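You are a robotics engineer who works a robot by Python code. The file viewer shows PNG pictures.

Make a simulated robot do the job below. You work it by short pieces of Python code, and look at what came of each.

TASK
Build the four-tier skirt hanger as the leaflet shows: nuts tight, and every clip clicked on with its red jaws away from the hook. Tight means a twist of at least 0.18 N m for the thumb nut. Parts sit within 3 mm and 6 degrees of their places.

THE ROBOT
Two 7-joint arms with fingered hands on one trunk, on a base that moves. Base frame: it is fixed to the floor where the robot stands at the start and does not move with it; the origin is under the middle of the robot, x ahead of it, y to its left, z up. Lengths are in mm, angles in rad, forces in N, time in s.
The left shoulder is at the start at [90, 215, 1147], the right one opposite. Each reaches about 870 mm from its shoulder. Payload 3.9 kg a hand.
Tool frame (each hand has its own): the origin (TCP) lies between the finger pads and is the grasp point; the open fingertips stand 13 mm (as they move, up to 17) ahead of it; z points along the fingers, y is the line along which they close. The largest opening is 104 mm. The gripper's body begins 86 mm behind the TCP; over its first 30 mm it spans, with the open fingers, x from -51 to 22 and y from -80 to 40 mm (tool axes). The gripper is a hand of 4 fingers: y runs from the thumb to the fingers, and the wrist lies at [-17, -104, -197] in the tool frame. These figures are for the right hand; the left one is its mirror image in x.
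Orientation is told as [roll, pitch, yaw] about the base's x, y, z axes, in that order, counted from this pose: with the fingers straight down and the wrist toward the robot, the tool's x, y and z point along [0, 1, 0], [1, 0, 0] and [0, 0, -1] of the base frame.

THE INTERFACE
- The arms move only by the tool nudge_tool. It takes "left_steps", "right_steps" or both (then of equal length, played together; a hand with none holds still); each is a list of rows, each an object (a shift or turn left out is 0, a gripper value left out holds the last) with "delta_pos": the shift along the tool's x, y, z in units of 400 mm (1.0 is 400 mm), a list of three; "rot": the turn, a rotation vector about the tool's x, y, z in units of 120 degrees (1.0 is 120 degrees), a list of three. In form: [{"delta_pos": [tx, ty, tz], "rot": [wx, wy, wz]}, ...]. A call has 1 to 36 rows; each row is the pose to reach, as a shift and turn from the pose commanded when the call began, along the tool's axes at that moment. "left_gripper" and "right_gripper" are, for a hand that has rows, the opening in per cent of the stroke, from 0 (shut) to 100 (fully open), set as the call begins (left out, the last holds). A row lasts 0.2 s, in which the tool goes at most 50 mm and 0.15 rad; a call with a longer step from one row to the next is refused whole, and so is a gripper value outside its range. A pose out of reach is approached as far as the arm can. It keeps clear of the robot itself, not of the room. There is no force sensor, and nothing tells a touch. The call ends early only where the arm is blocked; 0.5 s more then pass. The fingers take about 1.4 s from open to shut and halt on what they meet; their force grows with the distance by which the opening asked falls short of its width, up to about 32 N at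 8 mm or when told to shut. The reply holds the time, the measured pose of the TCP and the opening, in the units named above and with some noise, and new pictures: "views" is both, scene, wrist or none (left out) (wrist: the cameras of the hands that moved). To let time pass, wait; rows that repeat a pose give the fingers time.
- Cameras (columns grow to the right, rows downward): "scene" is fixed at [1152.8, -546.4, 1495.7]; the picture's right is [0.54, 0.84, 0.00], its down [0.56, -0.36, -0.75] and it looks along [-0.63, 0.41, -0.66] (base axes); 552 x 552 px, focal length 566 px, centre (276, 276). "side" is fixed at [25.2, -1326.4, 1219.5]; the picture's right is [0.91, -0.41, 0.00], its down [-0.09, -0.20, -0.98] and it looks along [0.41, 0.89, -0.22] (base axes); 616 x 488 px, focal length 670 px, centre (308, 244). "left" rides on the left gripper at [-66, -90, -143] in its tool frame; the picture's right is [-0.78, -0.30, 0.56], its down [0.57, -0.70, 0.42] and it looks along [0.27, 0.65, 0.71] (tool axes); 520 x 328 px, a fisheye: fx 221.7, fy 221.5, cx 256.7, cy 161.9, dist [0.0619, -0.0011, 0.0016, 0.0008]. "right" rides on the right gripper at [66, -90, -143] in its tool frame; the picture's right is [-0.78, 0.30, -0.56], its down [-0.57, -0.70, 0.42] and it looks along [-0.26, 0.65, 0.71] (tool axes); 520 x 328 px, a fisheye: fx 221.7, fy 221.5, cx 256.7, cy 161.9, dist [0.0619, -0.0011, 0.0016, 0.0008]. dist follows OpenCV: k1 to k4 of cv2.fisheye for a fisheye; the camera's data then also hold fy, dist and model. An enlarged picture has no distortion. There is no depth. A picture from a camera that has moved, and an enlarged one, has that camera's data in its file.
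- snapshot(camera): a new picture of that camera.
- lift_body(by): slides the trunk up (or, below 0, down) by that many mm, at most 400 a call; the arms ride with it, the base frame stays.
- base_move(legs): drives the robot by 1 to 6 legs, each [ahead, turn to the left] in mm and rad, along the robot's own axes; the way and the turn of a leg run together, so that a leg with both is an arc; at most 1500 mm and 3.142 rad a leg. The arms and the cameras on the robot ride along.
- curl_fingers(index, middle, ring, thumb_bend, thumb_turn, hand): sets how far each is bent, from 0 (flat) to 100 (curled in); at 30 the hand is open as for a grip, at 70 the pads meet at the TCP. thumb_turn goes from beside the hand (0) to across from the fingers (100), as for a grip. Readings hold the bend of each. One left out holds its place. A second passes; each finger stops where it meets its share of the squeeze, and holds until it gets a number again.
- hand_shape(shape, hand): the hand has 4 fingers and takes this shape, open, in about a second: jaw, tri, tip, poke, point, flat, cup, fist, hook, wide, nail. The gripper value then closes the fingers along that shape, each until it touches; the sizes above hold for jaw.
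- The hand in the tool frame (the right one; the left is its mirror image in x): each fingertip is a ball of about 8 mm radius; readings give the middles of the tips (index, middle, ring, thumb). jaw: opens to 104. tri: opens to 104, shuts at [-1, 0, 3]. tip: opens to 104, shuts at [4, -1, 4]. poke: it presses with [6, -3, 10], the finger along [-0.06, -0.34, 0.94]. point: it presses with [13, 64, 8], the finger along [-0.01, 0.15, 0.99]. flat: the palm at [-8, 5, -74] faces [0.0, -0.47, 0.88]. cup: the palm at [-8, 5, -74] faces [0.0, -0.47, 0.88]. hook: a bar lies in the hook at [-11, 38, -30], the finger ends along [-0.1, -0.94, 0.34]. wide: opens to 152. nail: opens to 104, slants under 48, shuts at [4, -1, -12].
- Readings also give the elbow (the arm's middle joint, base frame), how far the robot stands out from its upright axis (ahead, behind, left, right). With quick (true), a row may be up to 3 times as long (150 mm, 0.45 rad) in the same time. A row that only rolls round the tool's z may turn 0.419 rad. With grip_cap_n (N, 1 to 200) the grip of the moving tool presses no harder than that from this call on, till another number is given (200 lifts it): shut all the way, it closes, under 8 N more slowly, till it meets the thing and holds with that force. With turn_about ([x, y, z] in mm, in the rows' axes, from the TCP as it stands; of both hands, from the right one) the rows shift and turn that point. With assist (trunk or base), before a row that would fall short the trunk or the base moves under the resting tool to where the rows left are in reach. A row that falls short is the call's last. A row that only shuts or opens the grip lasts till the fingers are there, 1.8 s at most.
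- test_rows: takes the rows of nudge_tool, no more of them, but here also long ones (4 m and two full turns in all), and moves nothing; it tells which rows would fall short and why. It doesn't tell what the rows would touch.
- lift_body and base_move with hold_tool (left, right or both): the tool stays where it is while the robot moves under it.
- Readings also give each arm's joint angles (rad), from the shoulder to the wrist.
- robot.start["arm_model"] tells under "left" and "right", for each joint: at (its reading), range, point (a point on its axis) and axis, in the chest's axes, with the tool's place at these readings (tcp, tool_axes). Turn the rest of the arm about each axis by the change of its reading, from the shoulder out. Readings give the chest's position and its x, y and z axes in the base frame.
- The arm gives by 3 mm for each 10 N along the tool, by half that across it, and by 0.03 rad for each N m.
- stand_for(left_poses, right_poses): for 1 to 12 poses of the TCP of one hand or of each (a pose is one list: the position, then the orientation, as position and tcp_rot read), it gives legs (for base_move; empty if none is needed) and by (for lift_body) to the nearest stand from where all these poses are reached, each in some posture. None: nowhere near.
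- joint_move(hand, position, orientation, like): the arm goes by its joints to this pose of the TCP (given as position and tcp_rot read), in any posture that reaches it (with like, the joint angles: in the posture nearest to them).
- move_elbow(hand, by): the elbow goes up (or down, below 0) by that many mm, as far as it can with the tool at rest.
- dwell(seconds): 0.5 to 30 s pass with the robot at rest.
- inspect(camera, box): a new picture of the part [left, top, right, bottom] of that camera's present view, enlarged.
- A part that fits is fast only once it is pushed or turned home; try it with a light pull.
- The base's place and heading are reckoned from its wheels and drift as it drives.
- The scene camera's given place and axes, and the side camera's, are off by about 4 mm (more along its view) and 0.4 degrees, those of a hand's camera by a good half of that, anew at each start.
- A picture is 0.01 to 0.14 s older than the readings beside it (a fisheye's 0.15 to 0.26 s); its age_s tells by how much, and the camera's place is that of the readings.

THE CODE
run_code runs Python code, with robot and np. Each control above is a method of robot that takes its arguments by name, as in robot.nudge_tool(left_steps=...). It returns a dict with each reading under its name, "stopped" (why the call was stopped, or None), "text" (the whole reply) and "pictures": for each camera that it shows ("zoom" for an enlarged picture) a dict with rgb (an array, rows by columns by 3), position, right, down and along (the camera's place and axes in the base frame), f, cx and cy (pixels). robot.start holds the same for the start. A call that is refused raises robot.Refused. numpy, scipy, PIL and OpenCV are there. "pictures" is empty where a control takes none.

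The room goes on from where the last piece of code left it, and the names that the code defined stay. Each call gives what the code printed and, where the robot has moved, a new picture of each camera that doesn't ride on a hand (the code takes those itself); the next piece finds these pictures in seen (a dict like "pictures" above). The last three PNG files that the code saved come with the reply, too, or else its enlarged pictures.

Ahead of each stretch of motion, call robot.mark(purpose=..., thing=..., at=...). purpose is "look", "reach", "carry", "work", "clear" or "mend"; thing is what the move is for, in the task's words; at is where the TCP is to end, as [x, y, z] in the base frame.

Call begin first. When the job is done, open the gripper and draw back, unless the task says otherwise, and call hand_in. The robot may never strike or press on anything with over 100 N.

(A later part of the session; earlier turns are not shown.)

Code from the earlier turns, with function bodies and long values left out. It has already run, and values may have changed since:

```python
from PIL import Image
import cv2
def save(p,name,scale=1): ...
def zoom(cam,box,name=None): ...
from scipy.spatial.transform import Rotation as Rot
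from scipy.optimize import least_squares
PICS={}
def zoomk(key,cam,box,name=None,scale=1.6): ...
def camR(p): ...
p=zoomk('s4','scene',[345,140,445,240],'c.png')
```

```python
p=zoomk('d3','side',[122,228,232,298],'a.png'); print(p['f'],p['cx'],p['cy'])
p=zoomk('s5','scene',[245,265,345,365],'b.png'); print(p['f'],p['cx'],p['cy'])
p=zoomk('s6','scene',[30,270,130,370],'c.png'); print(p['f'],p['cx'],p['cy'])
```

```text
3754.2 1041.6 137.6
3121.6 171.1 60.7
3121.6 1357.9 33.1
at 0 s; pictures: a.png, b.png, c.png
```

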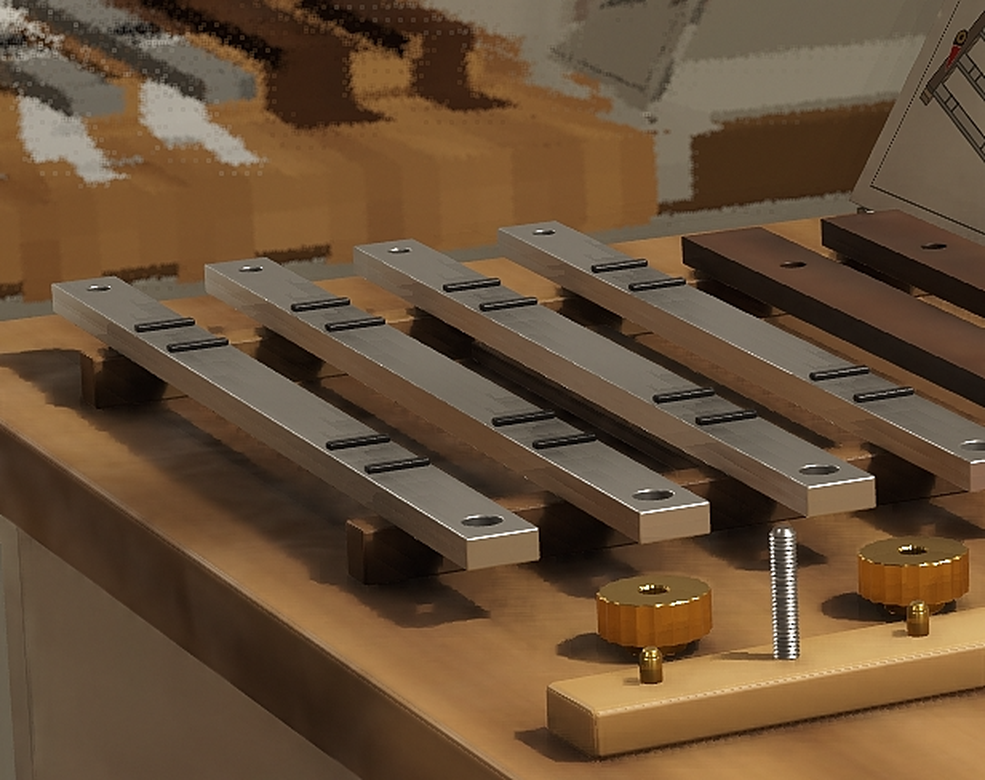

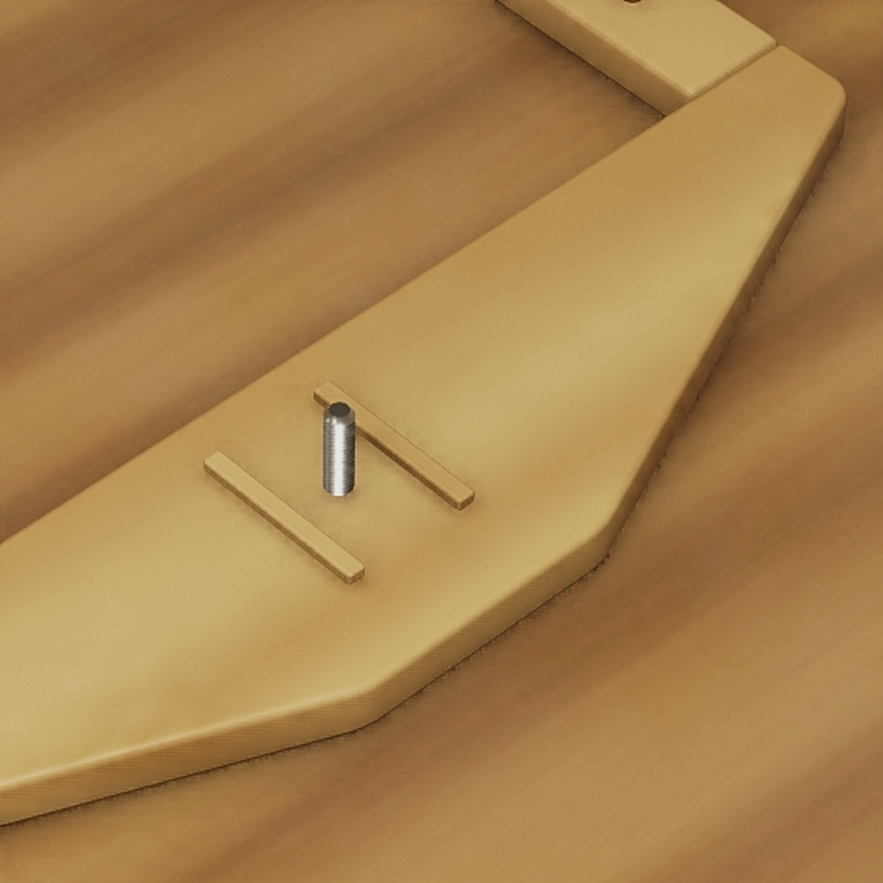

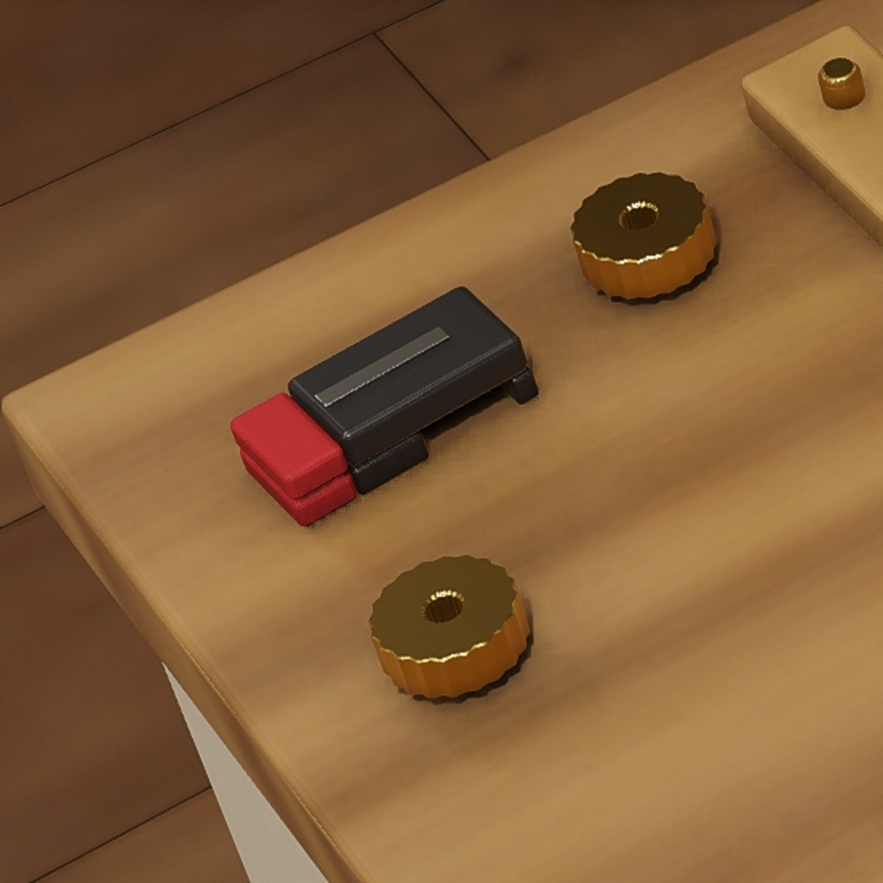

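```python
OBS={}
def ob(name,key,u,v): OBS.setdefault(name,[]); OBS[name]=[o for o in OBS[name] if o[0]!=key]+[(key,u,v)]
for n,u,v in [('PR1',126,132),('PR2',296,291),('PR3',479.5,461),('PR4',678,647),('SR1',190,128),('SR2',562,470)]: ob(n,'s1',u,v)
for n,u,v in [('PL1',145,127),('PL2',327,247),('PL3',521,377),('PL4',729,516),('SL1',232,106),('SL2',627,364),('NA',407,96),('NB',584.5,219),('B2b',620,30),('B3b',744,107)]: ob(n,'s2',u,v)
for n,u,v in [('PR1',147,515),('PR2',375,464),('PR3',589.5,415),('PR4',791,370),('SR1',261.5,400),('SR2',693,311),('SH',664,167),('SL2',144,78),('PL4',235.5,133),('PL3',53,165),('NC',274.5,592),('ND',709,636)]: ob(n,'d1',u,v)
for n,u,v in [('PL1',176,541),('PL2',443,494),('PL3',697,451),('PL4',937.5,409),('SL1',306,419),('SL2',818,337),('NA',179,482),('NB',438.5,442),('B2b',178,387),('B3b',343,362),('B4b',505,338),('B4s',69,125),('T1b',526,253),('T1s',318,157),('T2b',674,231.5),('T2s',459,138.5)]: ob(n,'d2',u,v)
for n,u,v in [('B1b',123,208),('B2b',241.5,282.5),('B3b',365,359.5),('B4b',494.5,439.5),('T1b',848.5,397)]: ob(n,'s3',u,v)
for n,u,v in [('B1s',298.5,96.5),('B2s',425,158.5),('B3s',556,223),('B4s',691.5,289.5),('T1s',639,471),('T1b',273,681),('T2b',421,768)]: ob(n,'s4',u,v)
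for n,u,v in [('B1s',98.5,288),('B2s',251,269),('B3s',399,250),('B4s',544,232),('B1b',481.5,520.5),('B2b',652,494.5),('B3b',818,469.5),('T1s',792,264.5),('T2s',933,246)]: ob(n,'d3',u,v)
ob('SH','s5',339,409); ob('NC','s6',638.5,215.5); ob('ND','s6',444,606.5)
CORR={c:np.zeros(6) for c in ['scene','side','left','right']}
def campose(p,corr=None):
    c=CORR[p['cam']] if corr is None else corr[p['cam']]
    R=camR(p); pos=np.array(p['position'],float)
    # correction in camera frame (position along camera axes of the base camera)
    if p['cam'] in('left','right'):
        Rb=p.get('Rbase',R)
        dR=Rot.from_rotvec(Rb.T@c[3:]).as_matrix(); return pos+Rb.T@c[:3], R@dR.T
    return pos+R.T@c[:3], Rot.from_rotvec(c[3:]).as_matrix().T@R
def ray(key,u,v,corr=None):
    p=PICS[key] if isinstance(key,str) else key
    pos,R=campose(p,corr); s=p['scale']
    x=(u/s-p['cx'])/p['f']; y=(v/s-p['cy'])/p.get('fy',p['f'])
    if p.get('model')=='fisheye':
        td=np.hypot(x,y); t=td; k=p['dist']
        for _ in range(10): t=td/(1+k[0]*t**2+k[1]*t**4+k[2]*t**6+k[3]*t**8)
        d=np.array([x/td*np.sin(t),y/td*np.sin(t),np.cos(t)])
    else: d=np.array([x,y,1.])
    d=R.T@d
    return pos,d/np.linalg.norm(d)
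def proj(key,X,corr=None):
    p=PICS[key] if isinstance(key,str) else key
    pos,R=campose(p,corr); s=p['scale']
    q=(np.asarray(X,float)-pos)@R.T
    if p.get('model')=='fisheye':
        r=np.hypot(q[...,0],q[...,1]); t=np.arctan2(r,q[...,2]); k=p['dist']
        td=t*(1+k[0]*t**2+k[1]*t**4+k[2]*t**6+k[3]*t**8); x=q[...,0]/r*td; y=q[...,1]/r*td
    else: x=q[...,0]/q[...,2]; y=q[...,1]/q[...,2]
    return np.stack([(x*p['f']+p['cx'])*s,(y*p.get('fy',p['f'])+p['cy'])*s],-1)
def tri(obs,corr=None):
    A=np.zeros((3,3));b=np.zeros(3);rs=[ray(*o,corr=corr) for o in obs]
    for o,d in rs:
        M=np.eye(3)-np.outer(d,d);A+=M;b+=M@o
    X=np.linalg.solve(A,b)
    return X,np.array([np.linalg.norm(np.cross(X-o,d)) for o,d in rs])
def onz(key,u,v,z):
    o,d=ray(key,u,v); return o+d*(z-o[2])/d[2]
for n,o in OBS.items():
    if len(set(PICS[k]['cam'] for k,_,_ in o))>1: print(n,*tri(o))
p=zoomk('r1','right',[95,110,205,240],'a.png'); print({k:v for k,v in p.items() if k!='rgb'},p['rgb'].shape)
p=zoomk('r2','right',[0,60,140,160],'b.png'); print({k:v for k,v in p.items() if k!='rgb'})
p=zoomk('l1','left',[310,140,520,328],'c.png'); print({k:v for k,v in p.items() if k!='rgb'})
```

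```text
PR1 [ 390.09 -367.73  842.72] [1.42 1.42]
PR2 [ 453.94 -357.08  842.71] [1.36 1.36]
PR3 [ 517.86 -346.4   843.05] [1.21 1.21]
PR4 [ 581.77 -335.78  843.03] [1.17 1.17]
SR1 [ 421.9  -362.54  865.19] [1.55 1.55]
SR2 [ 549.66 -341.3   864.95] [1.1 1.1]
PL1 [345.26 -93.96 843.67] [1.14 1.14]
PL2 [409.02 -83.33 843.92] [1.02 1.02]
PL3 [472.73 -72.76 843.99] [1.16 0.51 0.65]
PL4 [536.51 -62.18 844.04] [1.2  0.54 0.65]
SL1 [376.74 -88.53 866.17] [1.14 1.14]
SL2 [504.62 -67.39 866.32] [1.11 0.63 0.49]
NA [362.56 -31.37 838.73] [0.89 0.89]
NB [426.57 -23.76 838.78] [0.89 0.89]
B2b [376.66  20.77 846.65] [0.92 0.87 0.93 0.99]
B3b [418.95  26.94 846.62] [0.89 0.9  0.91 0.89]
SH [ 620.17 -189.    855.77] [0.82 0.82]
NC [ 403.5  -414.52  837.51] [1.63 1.63]
ND [ 482.22 -478.62  837.14] [1.51 1.51]
B4b [461.46  32.91 846.69] [0.69 0.69]
B4s [422.6  307.01 847.89] [0.21 0.51 0.31]
T1b [493.25 112.45 846.77] [0.8  0.48 0.32]
T1s [475.11 239.86 847.55] [0.3  0.69 0.42]
T2b [535.66 118.42 847.05] [0.59 0.59]
B1b [334.32  14.66 846.72] [0.86 0.86]
B1s [295.86 288.71 847.75] [0.54 0.54]
B2s [338.14 294.94 847.7 ] [0.49 0.49]
B3s [380.37 301.11 847.73] [0.54 0.54]
{'position': array([ 299.7, -397.8, 1256.3]), 'right': array([ 0.3 , -0.78,  0.56]), 'down': array([-0.7 , -0.57, -0.42]), 'along': array([ 0.65, -0.26, -0.71]), 'f': 731.7, 'cx': 672.8, 'cy': 204.4, 'age_s': 0.207, 'cam': 'right', 'scale': 1.6} (520, 520, 3)
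{'position': array([ 299.7, -397.8, 1256.3]), 'right': array([ 0.3 , -0.78,  0.56]), 'down': array([-0.7 , -0.57, -0.42]), 'along': array([ 0.65, -0.26, -0.71]), 'f': 243.6, 'cx': 522.1, 'cy': 522.1, 'age_s': 0.207, 'cam': 'right', 'scale': 1.6}
{'position': array([ 449.3, -156.5, 1287.4]), 'right': array([-0.3 , -0.78, -0.56]), 'down': array([-0.7 ,  0.57, -0.42]), 'along': array([ 0.65,  0.27, -0.71]), 'f': 225.1, 'cx': 37.0, 'cy': 37.0, 'age_s': 0.182, 'cam': 'left', 'scale': 1.6}
at 0 s; pictures: a.png, b.png, c.png
```

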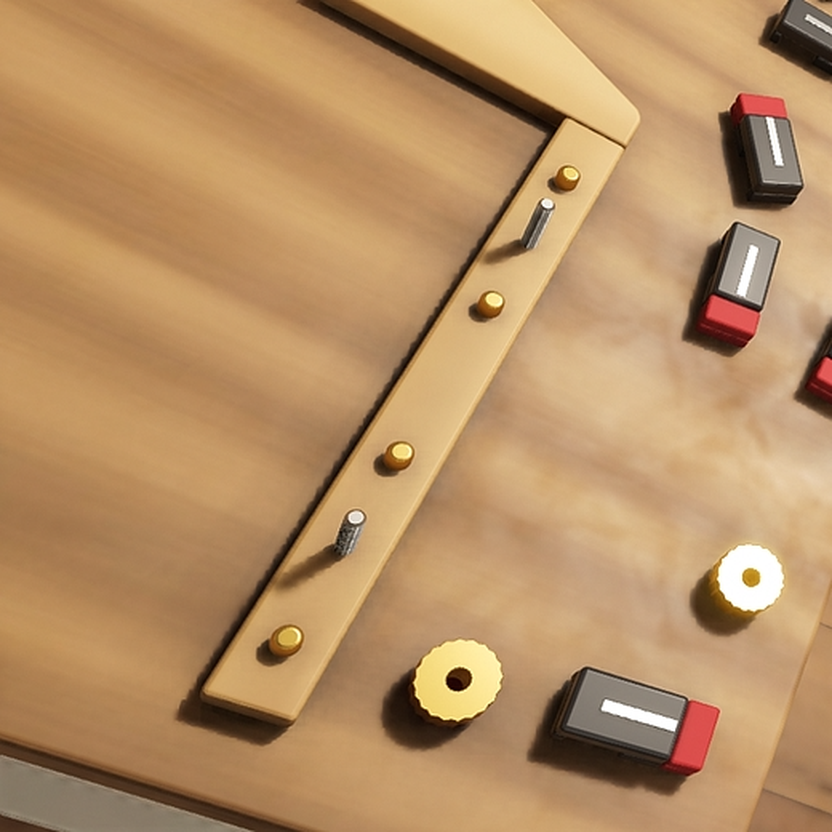

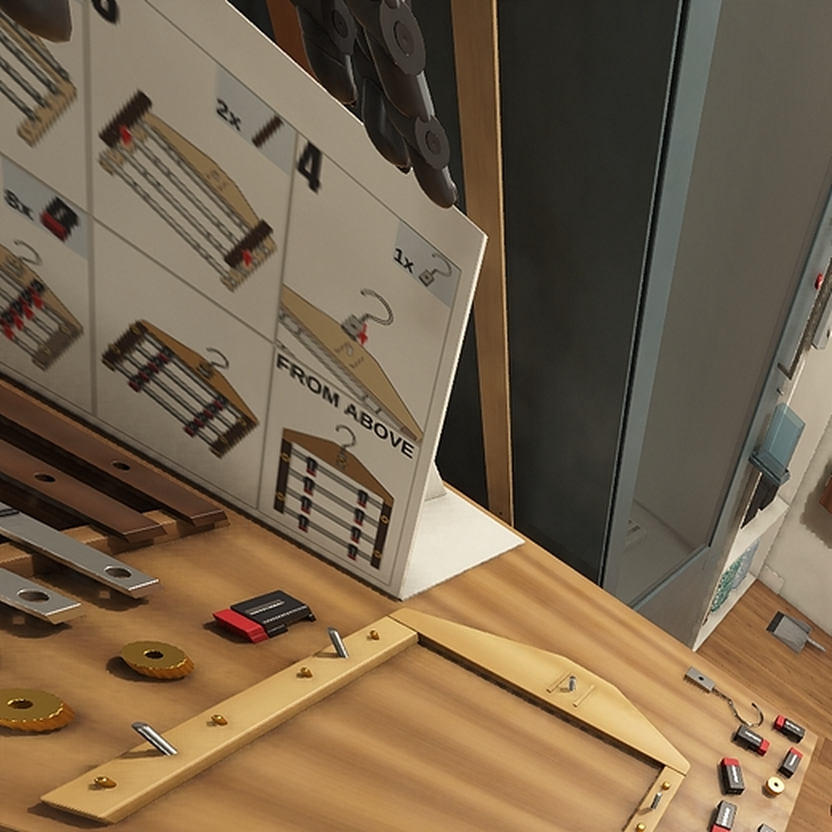

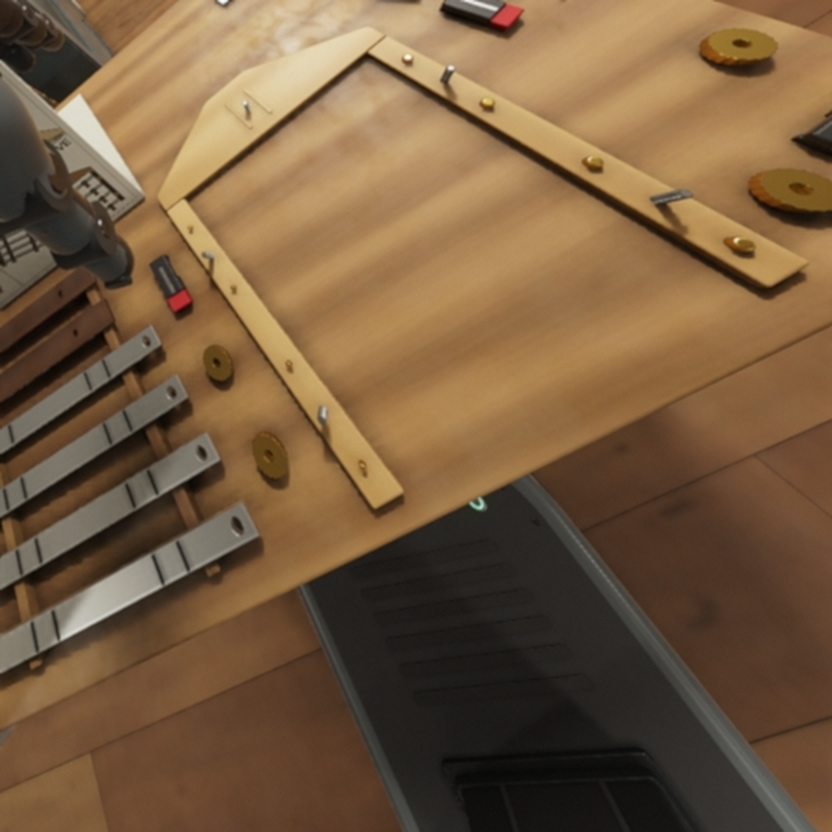

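```python
for n,u,v in [('PR1',288,637),('PR2',400.5,452),('PR3',492,300.5),('PR4',569,174),('SR1',357,517),('SR2',548,203.5),('NC',458.5,679),('ND',751,577)]: ob(n,'r1',u,v)
for n,u,v in [('NA',22,704),('NB',155,655),('B3b',34,596),('B4b',117.5,572),('T1b',44.5,478.5),('T2b',121.5,466),('SL1',138,726),('SL2',332,631),('SH',572,678)]: ob(n,'r2',u,v)
for n,u,v in [('B1b',236.5,525),('B2b',201,454.5),('B3b',172,394),('B4b',146,342.5),('NA',268.5,455),('NB',216.5,362),('NC',801,188.5),('ND',741,43.5),('PR1',744,244),('PR2',596,161),('PR3',489,102),('PR4',408.5,58),('SR1',687,193.5),('SR2',451,68),('SL1',323,410),('SL2',206.5,255),('SH',246,103)]: ob(n,'l1',u,v)
GROUPS=[['PR1','PR2','PR3','PR4'],['PL1','PL2','PL3','PL4'],['SR1','SR2','SL1','SL2'],['NA','NB','NC','ND'],['B1b','B2b','B3b','B4b','B1s','B2s','B3s','B4s']]
KNOWN={}
def bundle(verbose=True):
    global CORR,PT
    names=[n for n,o in OBS.items() if len(set(PICS[k]['cam'] for k,_,_ in o))>1 or n in KNOWN]
    cams=['scene','side','left','right']
    X0=np.array([KNOWN[n][0] if n in KNOWN else tri(OBS[n])[0] for n in names])
    def unpack(x):
        return {c:x[6*i:6*i+6] for i,c in enumerate(cams)},dict(zip(names,x[24:].reshape(-1,3)))
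    def res(x):
        corr,P=unpack(x); out=[]
        for n in names:
            for k,u,v in OBS[n]:
                o,d=ray(k,u,v,corr); 
                sg=PICS[k].get('sig',0.3 if PICS[k]['cam'] in('scene','side') else 0.8)
                out+=list(np.cross(P[n]-o,d)/sg)
            if n in KNOWN: out+=list((P[n]-KNOWN[n][0])/KNOWN[n][1])
        for c in cams:
            s=1 if c in('scene','side') else .6
            out+=list(corr[c][:3]/(np.array([2.5,2.5,4])*s))+list(corr[c][3:]/(np.radians(.3)*s))
        for g in GROUPS:
            z=np.array([P[n][2] for n in g]); out+=list((z-z.mean())/0.15)
        return np.array(out)
    x0=np.r_[np.concatenate([CORR[c] for c in cams]),X0.ravel()]
    s=least_squares(res,x0,x_scale=np.r_[np.tile([1,1,1,.001,.001,.001],4),np.ones(X0.size)],loss='soft_l1')
    CORR,PT=unpack(s.x)
    if verbose:
        for c in cams: print(c,CORR[c][:3],np.degrees(CORR[c][3:]))
        for n in names: print(n,PT[n],tri(OBS[n])[1] if len(OBS[n])>1 else '')
    C=np.linalg.inv(s.jac.T@s.jac); print('sd first pt',np.sqrt(np.diag(C)[24:27]))
bundle()
```

```text
scene [-0.3  -1.24  0.12] [-0.04  0.34  0.23]
side [0.62 1.16 1.83] [-0.07 -0.12  0.  ]
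left [-0.63 -0.11  1.3 ] [ 0.12  0.03 -0.09]
right [ 0.38  0.74 -0.6 ] [-0.07  0.04 -0.15]
PR1 [ 389.49 -361.98  839.8 ] [0.1  0.13 0.14 0.22]
PR2 [ 453.38 -351.71  839.81] [0.11 0.05 0.06 0.14]
PR3 [ 517.25 -341.26  839.88] [0.05 0.16 0.2  0.07]
PR4 [ 581.18 -330.9   839.85] [0.13 0.22 0.04 0.28]
SR1 [ 421.34 -356.98  862.25] [0.13 0.14 0.26 0.22]
SR2 [ 549.26 -336.36  862.2 ] [0.23 0.51 0.45 0.12]
PL1 [344.69 -85.86 839.77] [0.07 0.07]
PL2 [408.59 -75.41 839.83] [0.03 0.03]
PL3 [472.64 -65.29 839.78] [0.04 0.09 0.05]
PL4 [536.57 -54.88 839.78] [0.14 0.02 0.13]
SL1 [376.28 -80.67 862.26] [1.42 1.95 2.29 4.73]
SL2 [504.53 -60.2  862.22] [1.12 0.22 0.23 0.5  1.01]
NA [362.11 -22.73 834.56] [0.24 0.23 0.12 0.28]
NB [426.32 -15.45 834.57] [0.15 0.28 0.15 0.3 ]
B2b [376.18  29.94 842.31] [0.27 0.36 0.29 0.15 0.79]
B3b [418.63  35.9  842.3 ] [0.2  0.07 0.22 0.1  0.54 0.84]
SH [ 619.94 -183.2   852.15] [0.16 0.24 0.66 0.6 ]
NC [ 402.85 -409.1   834.58] [0.06 0.06 0.16 0.19]
ND [ 481.47 -474.04  834.55] [0.04 0.17 0.14 0.26]
B4b [461.26  41.86 842.31] [0.42 0.41 0.4  0.73]
B4s [422.58 319.72 842.31] [0.12 0.12 0.05]
T1b [493.2  122.19 842.22] [0.04 0.06 0.12 0.05]
T1s [475.31 251.33 842.21] [0.11 0.03 0.13]
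T2b [535.91 127.99 842.31] [0.19 0.12 0.27]
B1b [333.72  24.05 842.33] [0.29 0.12 0.36]
B1s [295.01 301.84 842.33] [0.04 0.04]
B2s [337.56 307.9  842.32] [0.06 0.06]
B3s [380.03 313.96 842.32] [0.03 0.03]
sd first pt [1.49 1.39 1.84]
at 0 s; pictures: none, as the robot has not moved
```

```python
for n in ['SL1','SL2','SH']: OBS[n]=[o for o in OBS[n] if o[0] not in('l1','r2')]
bundle(False)
for n in ['PR1','PR4','PL1','PL4','SL1','SL2','SR1','SR2','SH','B1b','B1s']: print(n,PT[n])
def vert(key,top,u,v):
    # height of the point on the vertical through 'top' nearest to ray
    o,d=ray(key,u,v); A=np.array([d[:2]]).T; t=np.linalg.lstsq(A,np.array(top[:2])-o[:2],rcond=None)[0][0]
    return (o+t*d)[2]
zb=PT['B1b'][2]
print('bar corners',[onz('s3',u,v,zb) for u,v in[(62,213),(109,240),(428,447),(482,479)]])
c=tri([('s3',109,240),('d3',539,529)]);print(c, vert('d3',c[0],539,560), vert('s3',c[0],109,268))
c=tri([('s3',62,213),('d3',467,540)]);print(c, vert('d3',c[0],467,570))
print('bar far',[onz('s4',u,v,zb) for u,v in[(304,69),(355,94)]])
print('big hole',np.linalg.norm(onz('s3',102,208,zb)-onz('s3',144,208,zb)),'small',np.linalg.norm(onz('s4',286,96,zb)-onz('s4',311,96,zb)),'strip',np.linalg.norm(onz('s4',256,681,zb)-onz('s4',290,681,zb)))
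zp=PT['PR1'][2]
print('big pin',np.linalg.norm(onz('s1',458,475,zp-3)-onz('s1',504,475,zp-3)),'small',np.linalg.norm(onz('s2',510,390,zp-3)-onz('s2',532,390,zp-3)),'stud',np.linalg.norm(onz('s2',613,380,860)-onz('s2',641,380,860)))
print('strip corners',[onz('s4',u,v,zb) for u,v in[(81,747),(160,793),(729,377),(808,418),(228,839),(877,451)]])
c=tri([('s4',160,793),('d2',655,289)]);print(c, vert('d2',c[0],655,317))
c=tri([('s2',57,139),('d2',122,602)]);print('rail corner',c, vert('d2',c[0],122,650))
c=tri([('s1',34,146),('d1',107,578)]);print('rail corner',c, vert('d1',c[0],107,618))
print('stud base',vert('d1',PT['SR1'],263,517),vert('d1',PT['SR2'],692,419),vert('d1',PT['SH'],664,231))
print('nut dia',np.linalg.norm(onz('s6',371,610,834.5)-onz('s6',521,603,834.5)),'hole',np.linalg.norm(onz('s6',424,607,834.5)-onz('s6',464,607,834.5)))
print('ridge',[onz('s3',u,v,zb+1) for u,v in[(284,125),(359,89)]],[onz('s4',u,v,zb+1) for u,v in[(88,196),(158,162)]])
zoomk('d4','side',[265,330,365,375],'a.png');zoomk('d5','side',[370,305,450,360],'b.png');zoomk('d6','side',[415,280,520,345],'c.png')
```

```text
sd first pt [1.49 1.36 1.85]
PR1 [ 389.28 -361.66  839.86]
PR4 [ 581.08 -330.52  839.9 ]
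PL1 [344.46 -85.39 839.82]
PL4 [536.48 -54.34 839.83]
SL1 [376.04 -80.03 862.32]
SL2 [504.5  -59.5  862.28]
SR1 [ 421.15 -356.65  862.32]
SR2 [ 549.15 -335.99  862.26]
SH [ 619.96 -182.68  852.23]
B1b [333.51  24.53 842.37]
B1s [294.78 302.42 842.37]
bar corners [array([326.91,  10.67, 842.37]), array([343.19,  13.72, 842.37]), array([454.99,  27.6 , 842.37]), array([471.77,  30.51, 842.37])]
(array([344.02,  13.12, 842.43]), array([0.52, 0.52])) 834.4745991151731 834.824462807737
(array([326.73,  10.78, 842.05]), array([0.15, 0.15])) 834.7204469562234
bar far [array([284.22, 313.49, 842.37]), array([301.82, 315.9 , 842.37])]
big hole 10.428797636004923 small 6.606789832544804 strip 7.634423661568812
big pin 8.885728040555898 small 4.90334818030953 stud 6.037438927003147
strip corners [array([488.97,  70.93, 842.37]), array([511.59,  74.65, 842.37]), array([456.9 , 299.29, 842.37]), array([480.64, 302.11, 842.37]), array([532.39,  76.3 , 842.37]), array([500.06, 305.41, 842.37])]
(array([511.42,  74.82, 841.97]), array([0.18, 0.18])) 834.4884235412007
rail corner (array([ 328.16, -100.44,  832.3 ]), array([0.04, 0.04])) 821.4672081188003
rail corner (array([ 373.32, -377.13,  831.69]), array([0.06, 0.06])) 821.793980875744
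stud base 832.6554278662504 832.8713489866533 832.7175053286403
nut dia 26.314179608521318 hole 7.11745204009242
ridge [array([325.49,  79.34, 843.37]), array([322.13, 105.41, 843.37])] [array([305.65, 222.11, 843.37]), array([302.13, 248.19, 843.37])]
at 0 s; pictures: a.png, b.png, c.png
```

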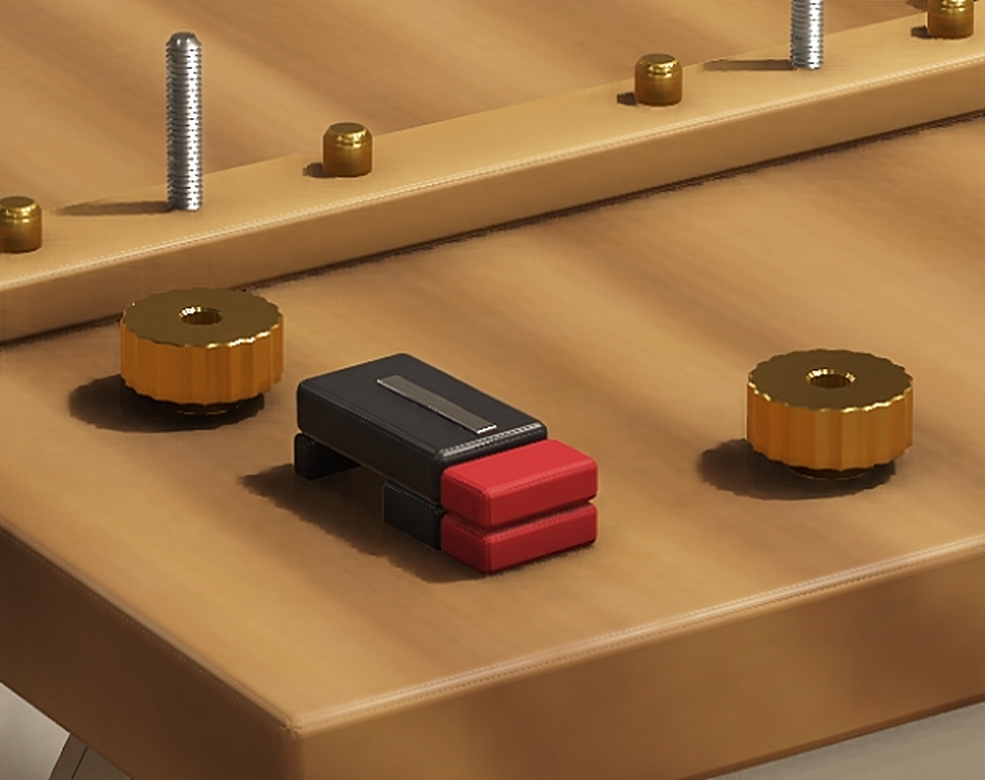

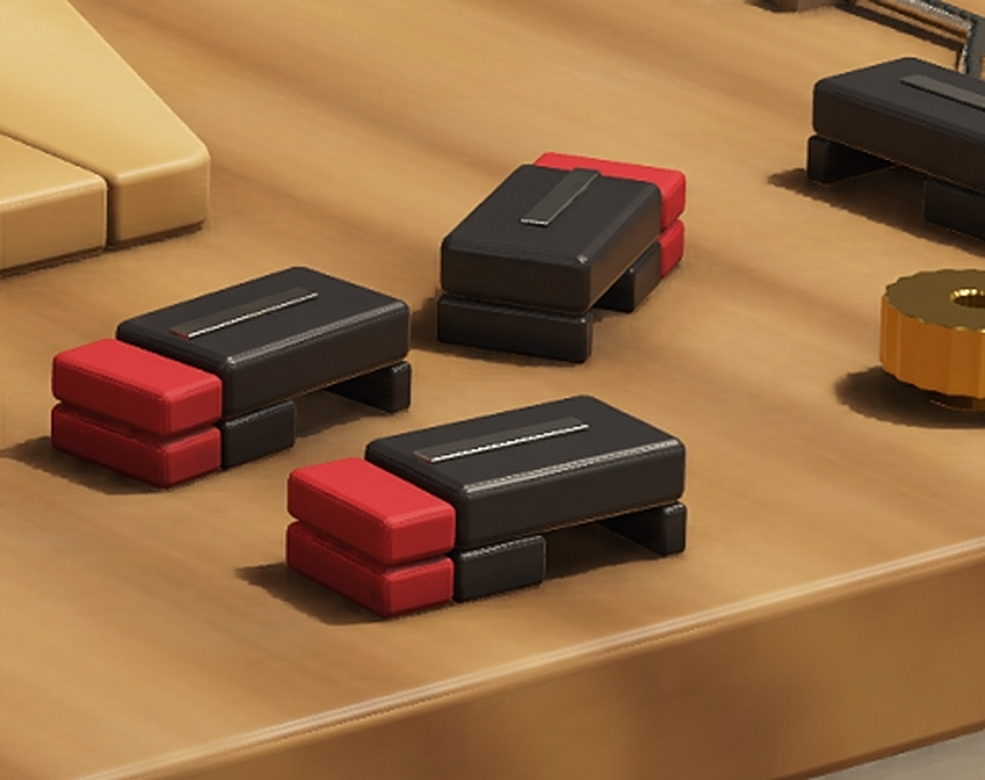

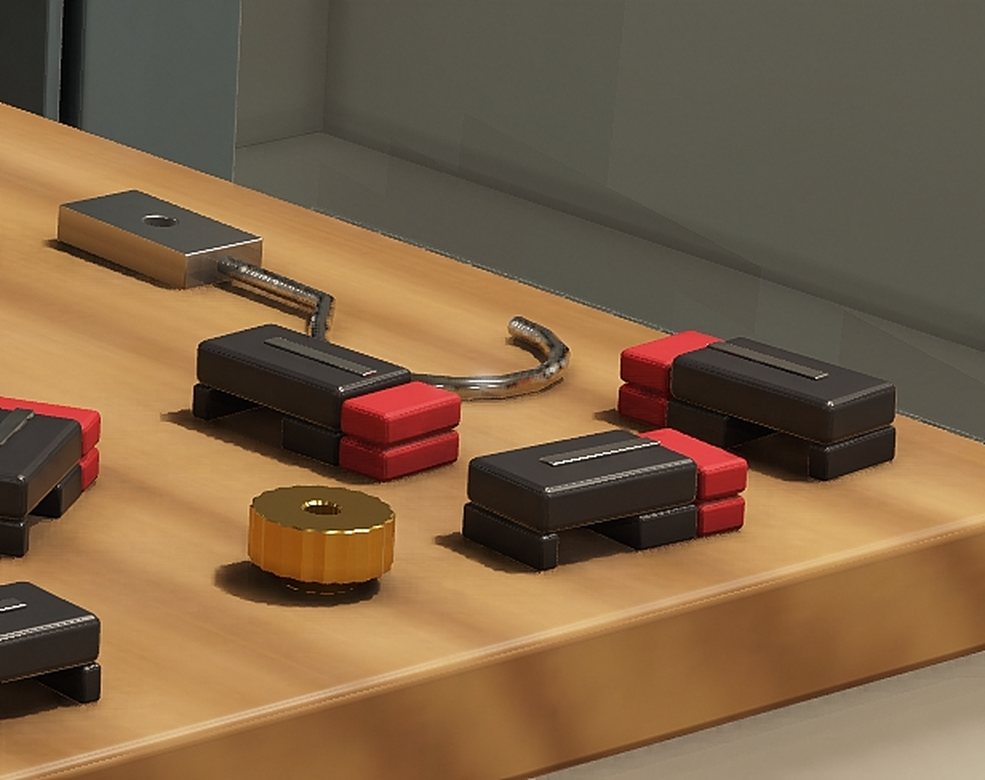

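```python
import time
def boxfor(cam,pts,pad=4):
    p=dict(robot.snapshot(camera=cam)['pictures'][cam]); p['cam']=cam;p['scale']=1
    uv=proj(p,np.array(pts)); lo=uv.min(0)-pad; hi=uv.max(0)+pad
    H,W=p['rgb'].shape[:2]
    return [max(0,lo[0]),max(0,lo[1]),min(W,hi[0]),min(H,hi[1])]
def ortho(p,c,z,half=40,res=0.1,yaw=0,grid=10):
    # picture up = +x', picture left = +y' (axes turned by yaw)
    n=int(2*half/res); a=(half-(np.arange(n)+.5)*res)
    U,V=np.meshgrid(a,a)  # U: y', V: x'
    cy,sy=np.cos(np.radians(yaw)),np.sin(np.radians(yaw))
    X=np.stack([c[0]+V*cy-U*sy,c[1]+V*sy+U*cy,np.full_like(U,z)],-1)
    uv=proj(p,X)/p['scale']-.5
    im=cv2.remap(p['rgb'].astype(np.uint8),uv[...,0].astype(np.float32),uv[...,1].astype(np.float32),cv2.INTER_CUBIC)
    if grid:
        ov=im.copy()
        for g in np.arange(-(half//grid)*grid,half+.1,grid):
            k=int(round((half-g)/res)); col=(0,255,255) if g==0 else (0,200,0)
            cv2.line(ov,(k,0),(k,n),col,1); cv2.line(ov,(0,k),(n,k),col,1)
        im=cv2.addWeighted(ov,.4,im,.6,0)
    return im
def look(cam,c,rad=35):
    c=np.array(c,float)
    pts=[c+rad*np.array([a,b,0]) for a in(-1,1) for b in(-1,1)]+[c+[0,0,rad/2],c-[0,0,rad/2]]
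    return zoomk('_'+cam,cam,boxfor(cam,pts,1))
zoomk('s7','scene',[85,345,215,445]);zoomk('s8','scene',[150,400,255,515]);zoomk('s9','scene',[228,385,328,485])
P0=dict(robot.snapshot(camera='scene')['pictures']['scene']);P0['cam']='scene';P0['scale']=1
CL0={'C1':(73,313),'C2':(147,367),'C3':(114,386),'C4':(183,391),'C5':(215,428),'C6':(176,461),'C7':(220,485),'C8':(326,244)}
ims=[]
for k,(u,v) in CL0.items():
    c=np.round(onz(P0,u,v,836.5)); CL0[k]=c; print(k,c)
    p=look('scene',c,40); PICS['k'+k]=p
    ims.append(ortho(p,c,836.5,half=36,res=0.18))
Image.fromarray(np.vstack([np.hstack(ims[:2]),np.hstack(ims[2:4])])).save('a.png')
Image.fromarray(np.vstack([np.hstack(ims[4:6]),np.hstack(ims[6:8])])).save('b.png')
save(PICS['s9'],'c.png',1.6)
print(tri([('s6',463,290),('d4',299,383)]),tri([('s6',522,338),('d4',408,355)]))
```

```text
C1 [ 421. -465.  836.]
C2 [ 593. -409.  836.]
C3 [ 600. -463.  836.]
C4 [ 662. -384.  837.]
C5 [ 742. -375.  836.]
C6 [ 757. -441.  836.]
C7 [ 817. -409.  836.]
C8 [502.  -7. 836.]
(array([ 404.56, -444.01,  835.19]), array([0.24, 0.24])) (array([ 424.49, -439.53,  835.47]), array([0.48, 0.48]))
at 0 s; pictures: a.png, b.png, c.png
```

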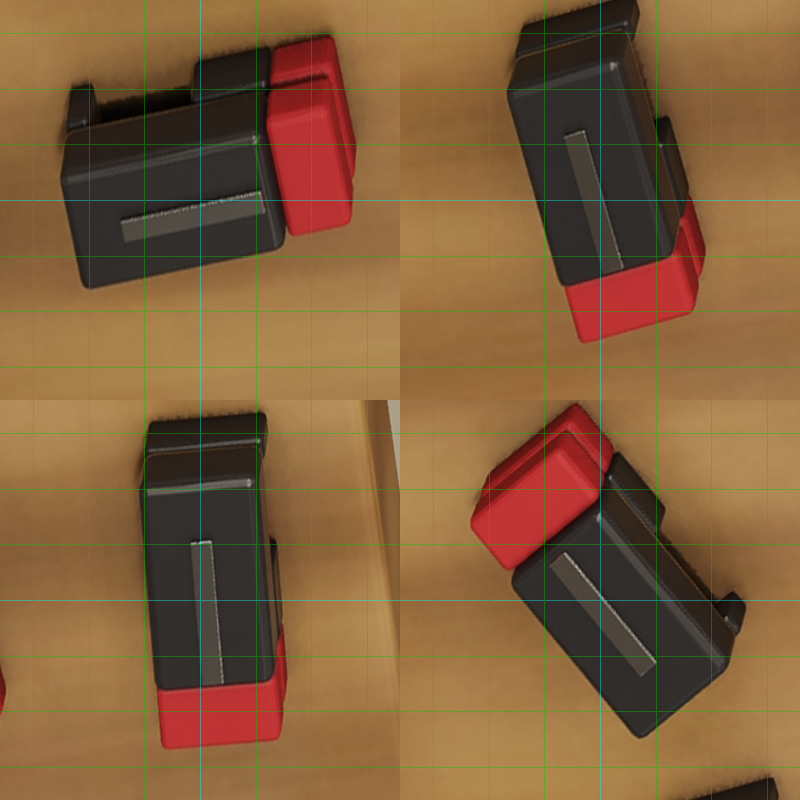

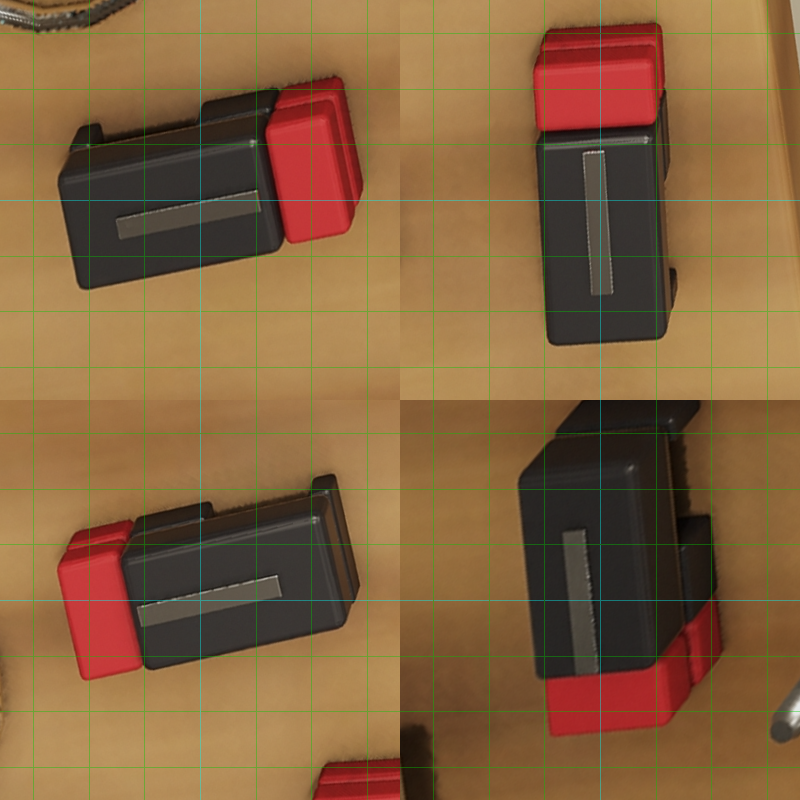

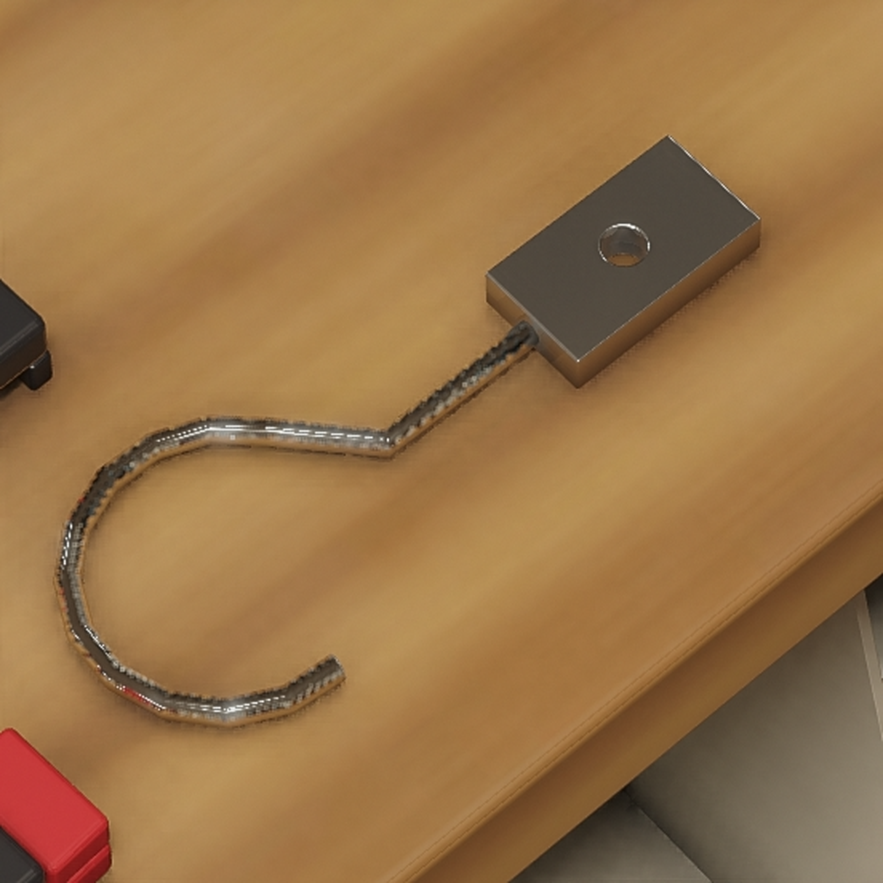

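```python
print('hook hole',tri([('s9',624,245),('d6',159,220.5)]))
for a,b in [((668,136),(134,190)),((760,219),(263,239)),((578,362),(263,239)),((486,273),(187,255)),((668,136),(59,207)),((760,219),(134,190))]:
    print(a,b,tri([('s9',*a),('d6',*b)]))
print('stripe C1',tri([('s6',322,401),('d4',487,429)]),tri([('s6',445,333),('d4',386,378)]))
# stripe ends from the ortho tiles (res .18, half 36)
ST={'C1':((123,231),(263,202)),'C2':((574-400,131),(613-400,268)),'C3':((201,541-400),(212,683-400)),'C4':((648-400,668-400),(557,558)),'C5':((118,229),(258,201)),'C6':((602-400,293),(594-400,152)),'C7':((279,586-400),(139,617-400)),'C8':((574-400,531-400),(587-400,673-400))}
ST['C4']=((248,268),(157,158))
CLIP={}
for k,(a,b) in ST.items():
    P=[]
    for u,v in(a,b):
        X=np.array([CL0[k][0]+36-v*.18,CL0[k][1]+36-u*.18,836.5]); P.append(onz('k'+k,*proj('k'+k,X),836.3))
    d=P[1]-P[0]; CLIP[k]=(P[0],np.degrees(np.arctan2(d[1],d[0]))); print(k,P[0],np.linalg.norm(d),CLIP[k][1])
S0=dict(robot.snapshot(camera='side')['pictures']['side']);S0['cam']='side';S0['scale']=1
PICS['P0']=P0;PICS['S0']=S0
print('leaflet bottom right',tri([('P0',353,277),('S0',297,276)]),'top right',tri([('P0',459,181),('S0',355,154)]),'bottom left',onz('S0',216,245,822))
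print('table corners',onz('P0',31,315,820.5),onz('P0',205,544,820.5),onz('P0',384,144,820.5),onz('P0',396,150,820.5),onz('P0',413,158,820.5))
print(robot.snapshot(camera='left').keys())
```

```text
hook hole (array([ 778.7 , -262.67,  828.68]), array([0.34, 0.34]))
(668, 136) (134, 190) (array([ 774.36, -252.51,  836.54]), array([4.61, 4.61]))
(760, 219) (263, 239) (array([ 798.47, -253.84,  828.93]), array([13.43, 13.43]))
(578, 362) (263, 239) (array([ 792.23, -280.84,  828.03]), array([0.24, 0.24]))
(486, 273) (187, 255) (array([ 770.92, -283.85,  828.15]), array([0.17, 0.17]))
(668, 136) (59, 207) (array([ 765.42, -244.75,  828.48]), array([0.21, 0.21]))
(760, 219) (134, 190) (array([ 786.63, -241.79,  828.78]), array([0.29, 0.29]))
stripe C1 (array([ 421.4 , -476.09,  836.91]), array([0.06, 0.06])) (array([ 416.02, -451.03,  836.78]), array([0.09, 0.09]))
C1 [ 415.2  -451.11  836.3 ] 25.74275486032522 -78.29709851977866
C2 [ 605.25 -404.28  836.3 ] 25.64749627859764 -164.1098555568913
C3 [ 610.46 -463.16  836.3 ] 25.644335968527393 -175.57044070102228
C4 [ 649.61 -392.59  836.3 ] 25.704946035171144 39.600026576674985
C5 [ 736.65 -360.18  836.3 ] 25.70683779712046 -78.69006752597964
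C6 [ 740.14 -441.33  836.3 ] 25.4285134617861 3.2473427903227994
C7 [ 819.42 -423.18  836.3 ] 25.818206406608876 102.48546749085693
C8 [514.23  -2.16 836.3 ] 25.674658887098644 -174.7691928244471
leaflet bottom right (array([593.76, -14.91, 825.64]), array([0.33, 0.33])) top right (array([ 745.71,   11.48, 1090.01]), array([4.5, 4.5])) bottom left [526.33 376.38 822.  ]
table corners [ 369.72 -523.77  820.5 ] [ 864.37 -456.51  820.5 ] [246.86 364.22 820.5 ] [285.29 368.65 820.5 ] [335.96 376.33 820.5 ]
dict_keys(['stopped', 'text', 'taken', 'pictures'])
at 0 s; pictures: none, as the robot has not moved
```

```python
R0=np.array([[0,1,0],[1,0,0],[0,0,-1.]]).T
def RR(yaw,pitch=0,roll=0): return Rot.from_euler('xyz',[roll,pitch,yaw],degrees=True).as_matrix()@R0
def Rrpy(rpy): return Rot.from_euler('xyz',rpy).as_matrix()@R0
def rpy(R): return Rot.from_matrix(R@R0.T).as_euler('xyz')
AM=robot.start['arm_model']
def fk(h,q):
    m=AM[h]; T=np.eye(4); pts=[]
    for i in range(7):
        a=np.array(m['axis'][i]);a=a/np.linalg.norm(a);p=np.array(m['point'][i])
        pts.append(T[:3,:3]@p+T[:3,3])
        R=Rot.from_rotvec(a*(q[i]-m['at'][i])).as_matrix(); Ti=np.eye(4);Ti[:3,:3]=R;Ti[:3,3]=p-R@p; T=T@Ti
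    return T[:3,:3]@np.array(m['tcp'])+T[:3,3],T[:3,:3]@np.array(m['tool_axes']).T,np.array(pts)
def ik(h,pos,R,q0,chest=(0.9,0.1,1122.1),w=2.):
    rg=np.array(AM[h]['range'])
    def f(q):
        p,Rq,_=fk(h,q); return np.r_[p+chest-pos,300*Rot.from_matrix(Rq@R.T).as_rotvec(),w*(q-q0)]
    s=least_squares(f,np.clip(q0,rg[:,0]+.051,rg[:,1]-.051),bounds=(rg[:,0]+.05,rg[:,1]-.05))
    return s.x,np.linalg.norm(s.fun[:6])
def pose6(p,yaw): return [float(x) for x in p]+[0,0,float(np.radians(yaw))]
def sf(**k):
    try:
        r=robot.stand_for(**k); return r['text']
    except robot.Refused as e: return 'REF '+str(e)
print('bars L',sf(left_poses=[pose6((314,163,844),8),pose6((442,181,844),8),pose6((367,-223,842),9),pose6((559,-192,842),9)]))
print('bar1 L',sf(left_poses=[pose6((314,163,844),8)]))
print('strips L',sf(left_poses=[pose6((484,187,844),8),pose6((526,193,844),8),pose6((440,-70,850),-81),pose6((485,-346,850),-81)]))
print('hook R',sf(right_poses=[pose6((779,-263,835),8),pose6((620,-183,845),99)]))
print('hook R2',sf(right_poses=[pose6((779,-263,835),8)]))
print('hook L',sf(left_poses=[pose6((779,-263,835),8-180),pose6((620,-183,845),-81)]))
print('C7 R',sf(right_poses=[pose6((817,-409,835),12)]))
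print('C5 R',sf(right_poses=[pose6((742,-375,835),11)]))
print('C6 R',sf(right_poses=[pose6((757,-441,835),93)]))
print('C4 R',sf(right_poses=[pose6((662,-384,835),-50)]),sf(right_poses=[pose6((662,-384,835),130)]))
for y in(-81,99):
  for p in[(378,-294),(570,-263),(355,-153),(547,-122)]:
    print(y,p,'R',sf(right_poses=[pose6((*p,850),y)]),'| L',sf(left_poses=[pose6((*p,850),y)]))
```

```text
bars L legs: [[0.0, 1.107], [-167.7, 0.0], [0.0, -1.107]]
by: 0.0
bar1 L legs: []
by: 100.0
strips L legs: [[0.0, -1.571], [150.0, 0.0], [0.0, 1.571]]
by: 0.0
hook R legs: [[0.0, -1.571], [75.0, 0.0], [0.0, 2.094]]
by: 0.0
hook R2 legs: [[0.0, -1.571], [75.0, 0.0], [0.0, 2.094]]
by: -100.0
hook L legs: [[0.0, -0.838], [1009.0, 0.0], [0.0, 0.838]]
by: 0.0
C7 R legs: [[0.0, -1.25], [237.2, 0.0], [0.0, 1.511]]
by: -100.0
C5 R legs: [[0.0, -1.25], [237.2, 0.0], [0.0, 1.25]]
by: 0.0
C6 R legs: [[0.0, -1.004], [977.9, 0.0], [0.0, 1.265]]
by: 0.0
C4 R legs: [[0.0, 0.262]]
by: 0.0 legs: [[0.0, -1.25], [237.2, 0.0], [0.0, 1.511]]
by: -100.0
-81 (378, -294) R legs: []
by: 0.0 | L legs: []
by: 0.0
-81 (570, -263) R legs: []
by: 0.0 | L legs: [[0.0, -1.571], [75.0, 0.0], [0.0, 1.309]]
by: 0.0
-81 (355, -153) R legs: []
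by: -100.0 | L legs: []
by: 0.0
-81 (547, -122) R legs: []
by: 0.0 | L legs: []
by: -100.0
99 (378, -294) R legs: []
by: 0.0 | L legs: [[0.0, -1.571], [225.0, 0.0], [0.0, 1.571]]
by: 0.0
99 (570, -263) R legs: [[0.0, 0.262]]
by: 0.0 | L legs: [[0.0, -1.326], [309.2, 0.0], [0.0, 1.326]]
by: 0.0
99 (355, -153) R legs: []
by: 0.0 | L legs: [[0.0, -1.571], [75.0, 0.0], [0.0, 1.571]]
by: 0.0
99 (547, -122) R legs: []
by: 0.0 | L legs: [[0.0, -1.25], [237.2, 0.0], [0.0, 1.25]]
by: 0.0
at 0 s; pictures: scene, side
```

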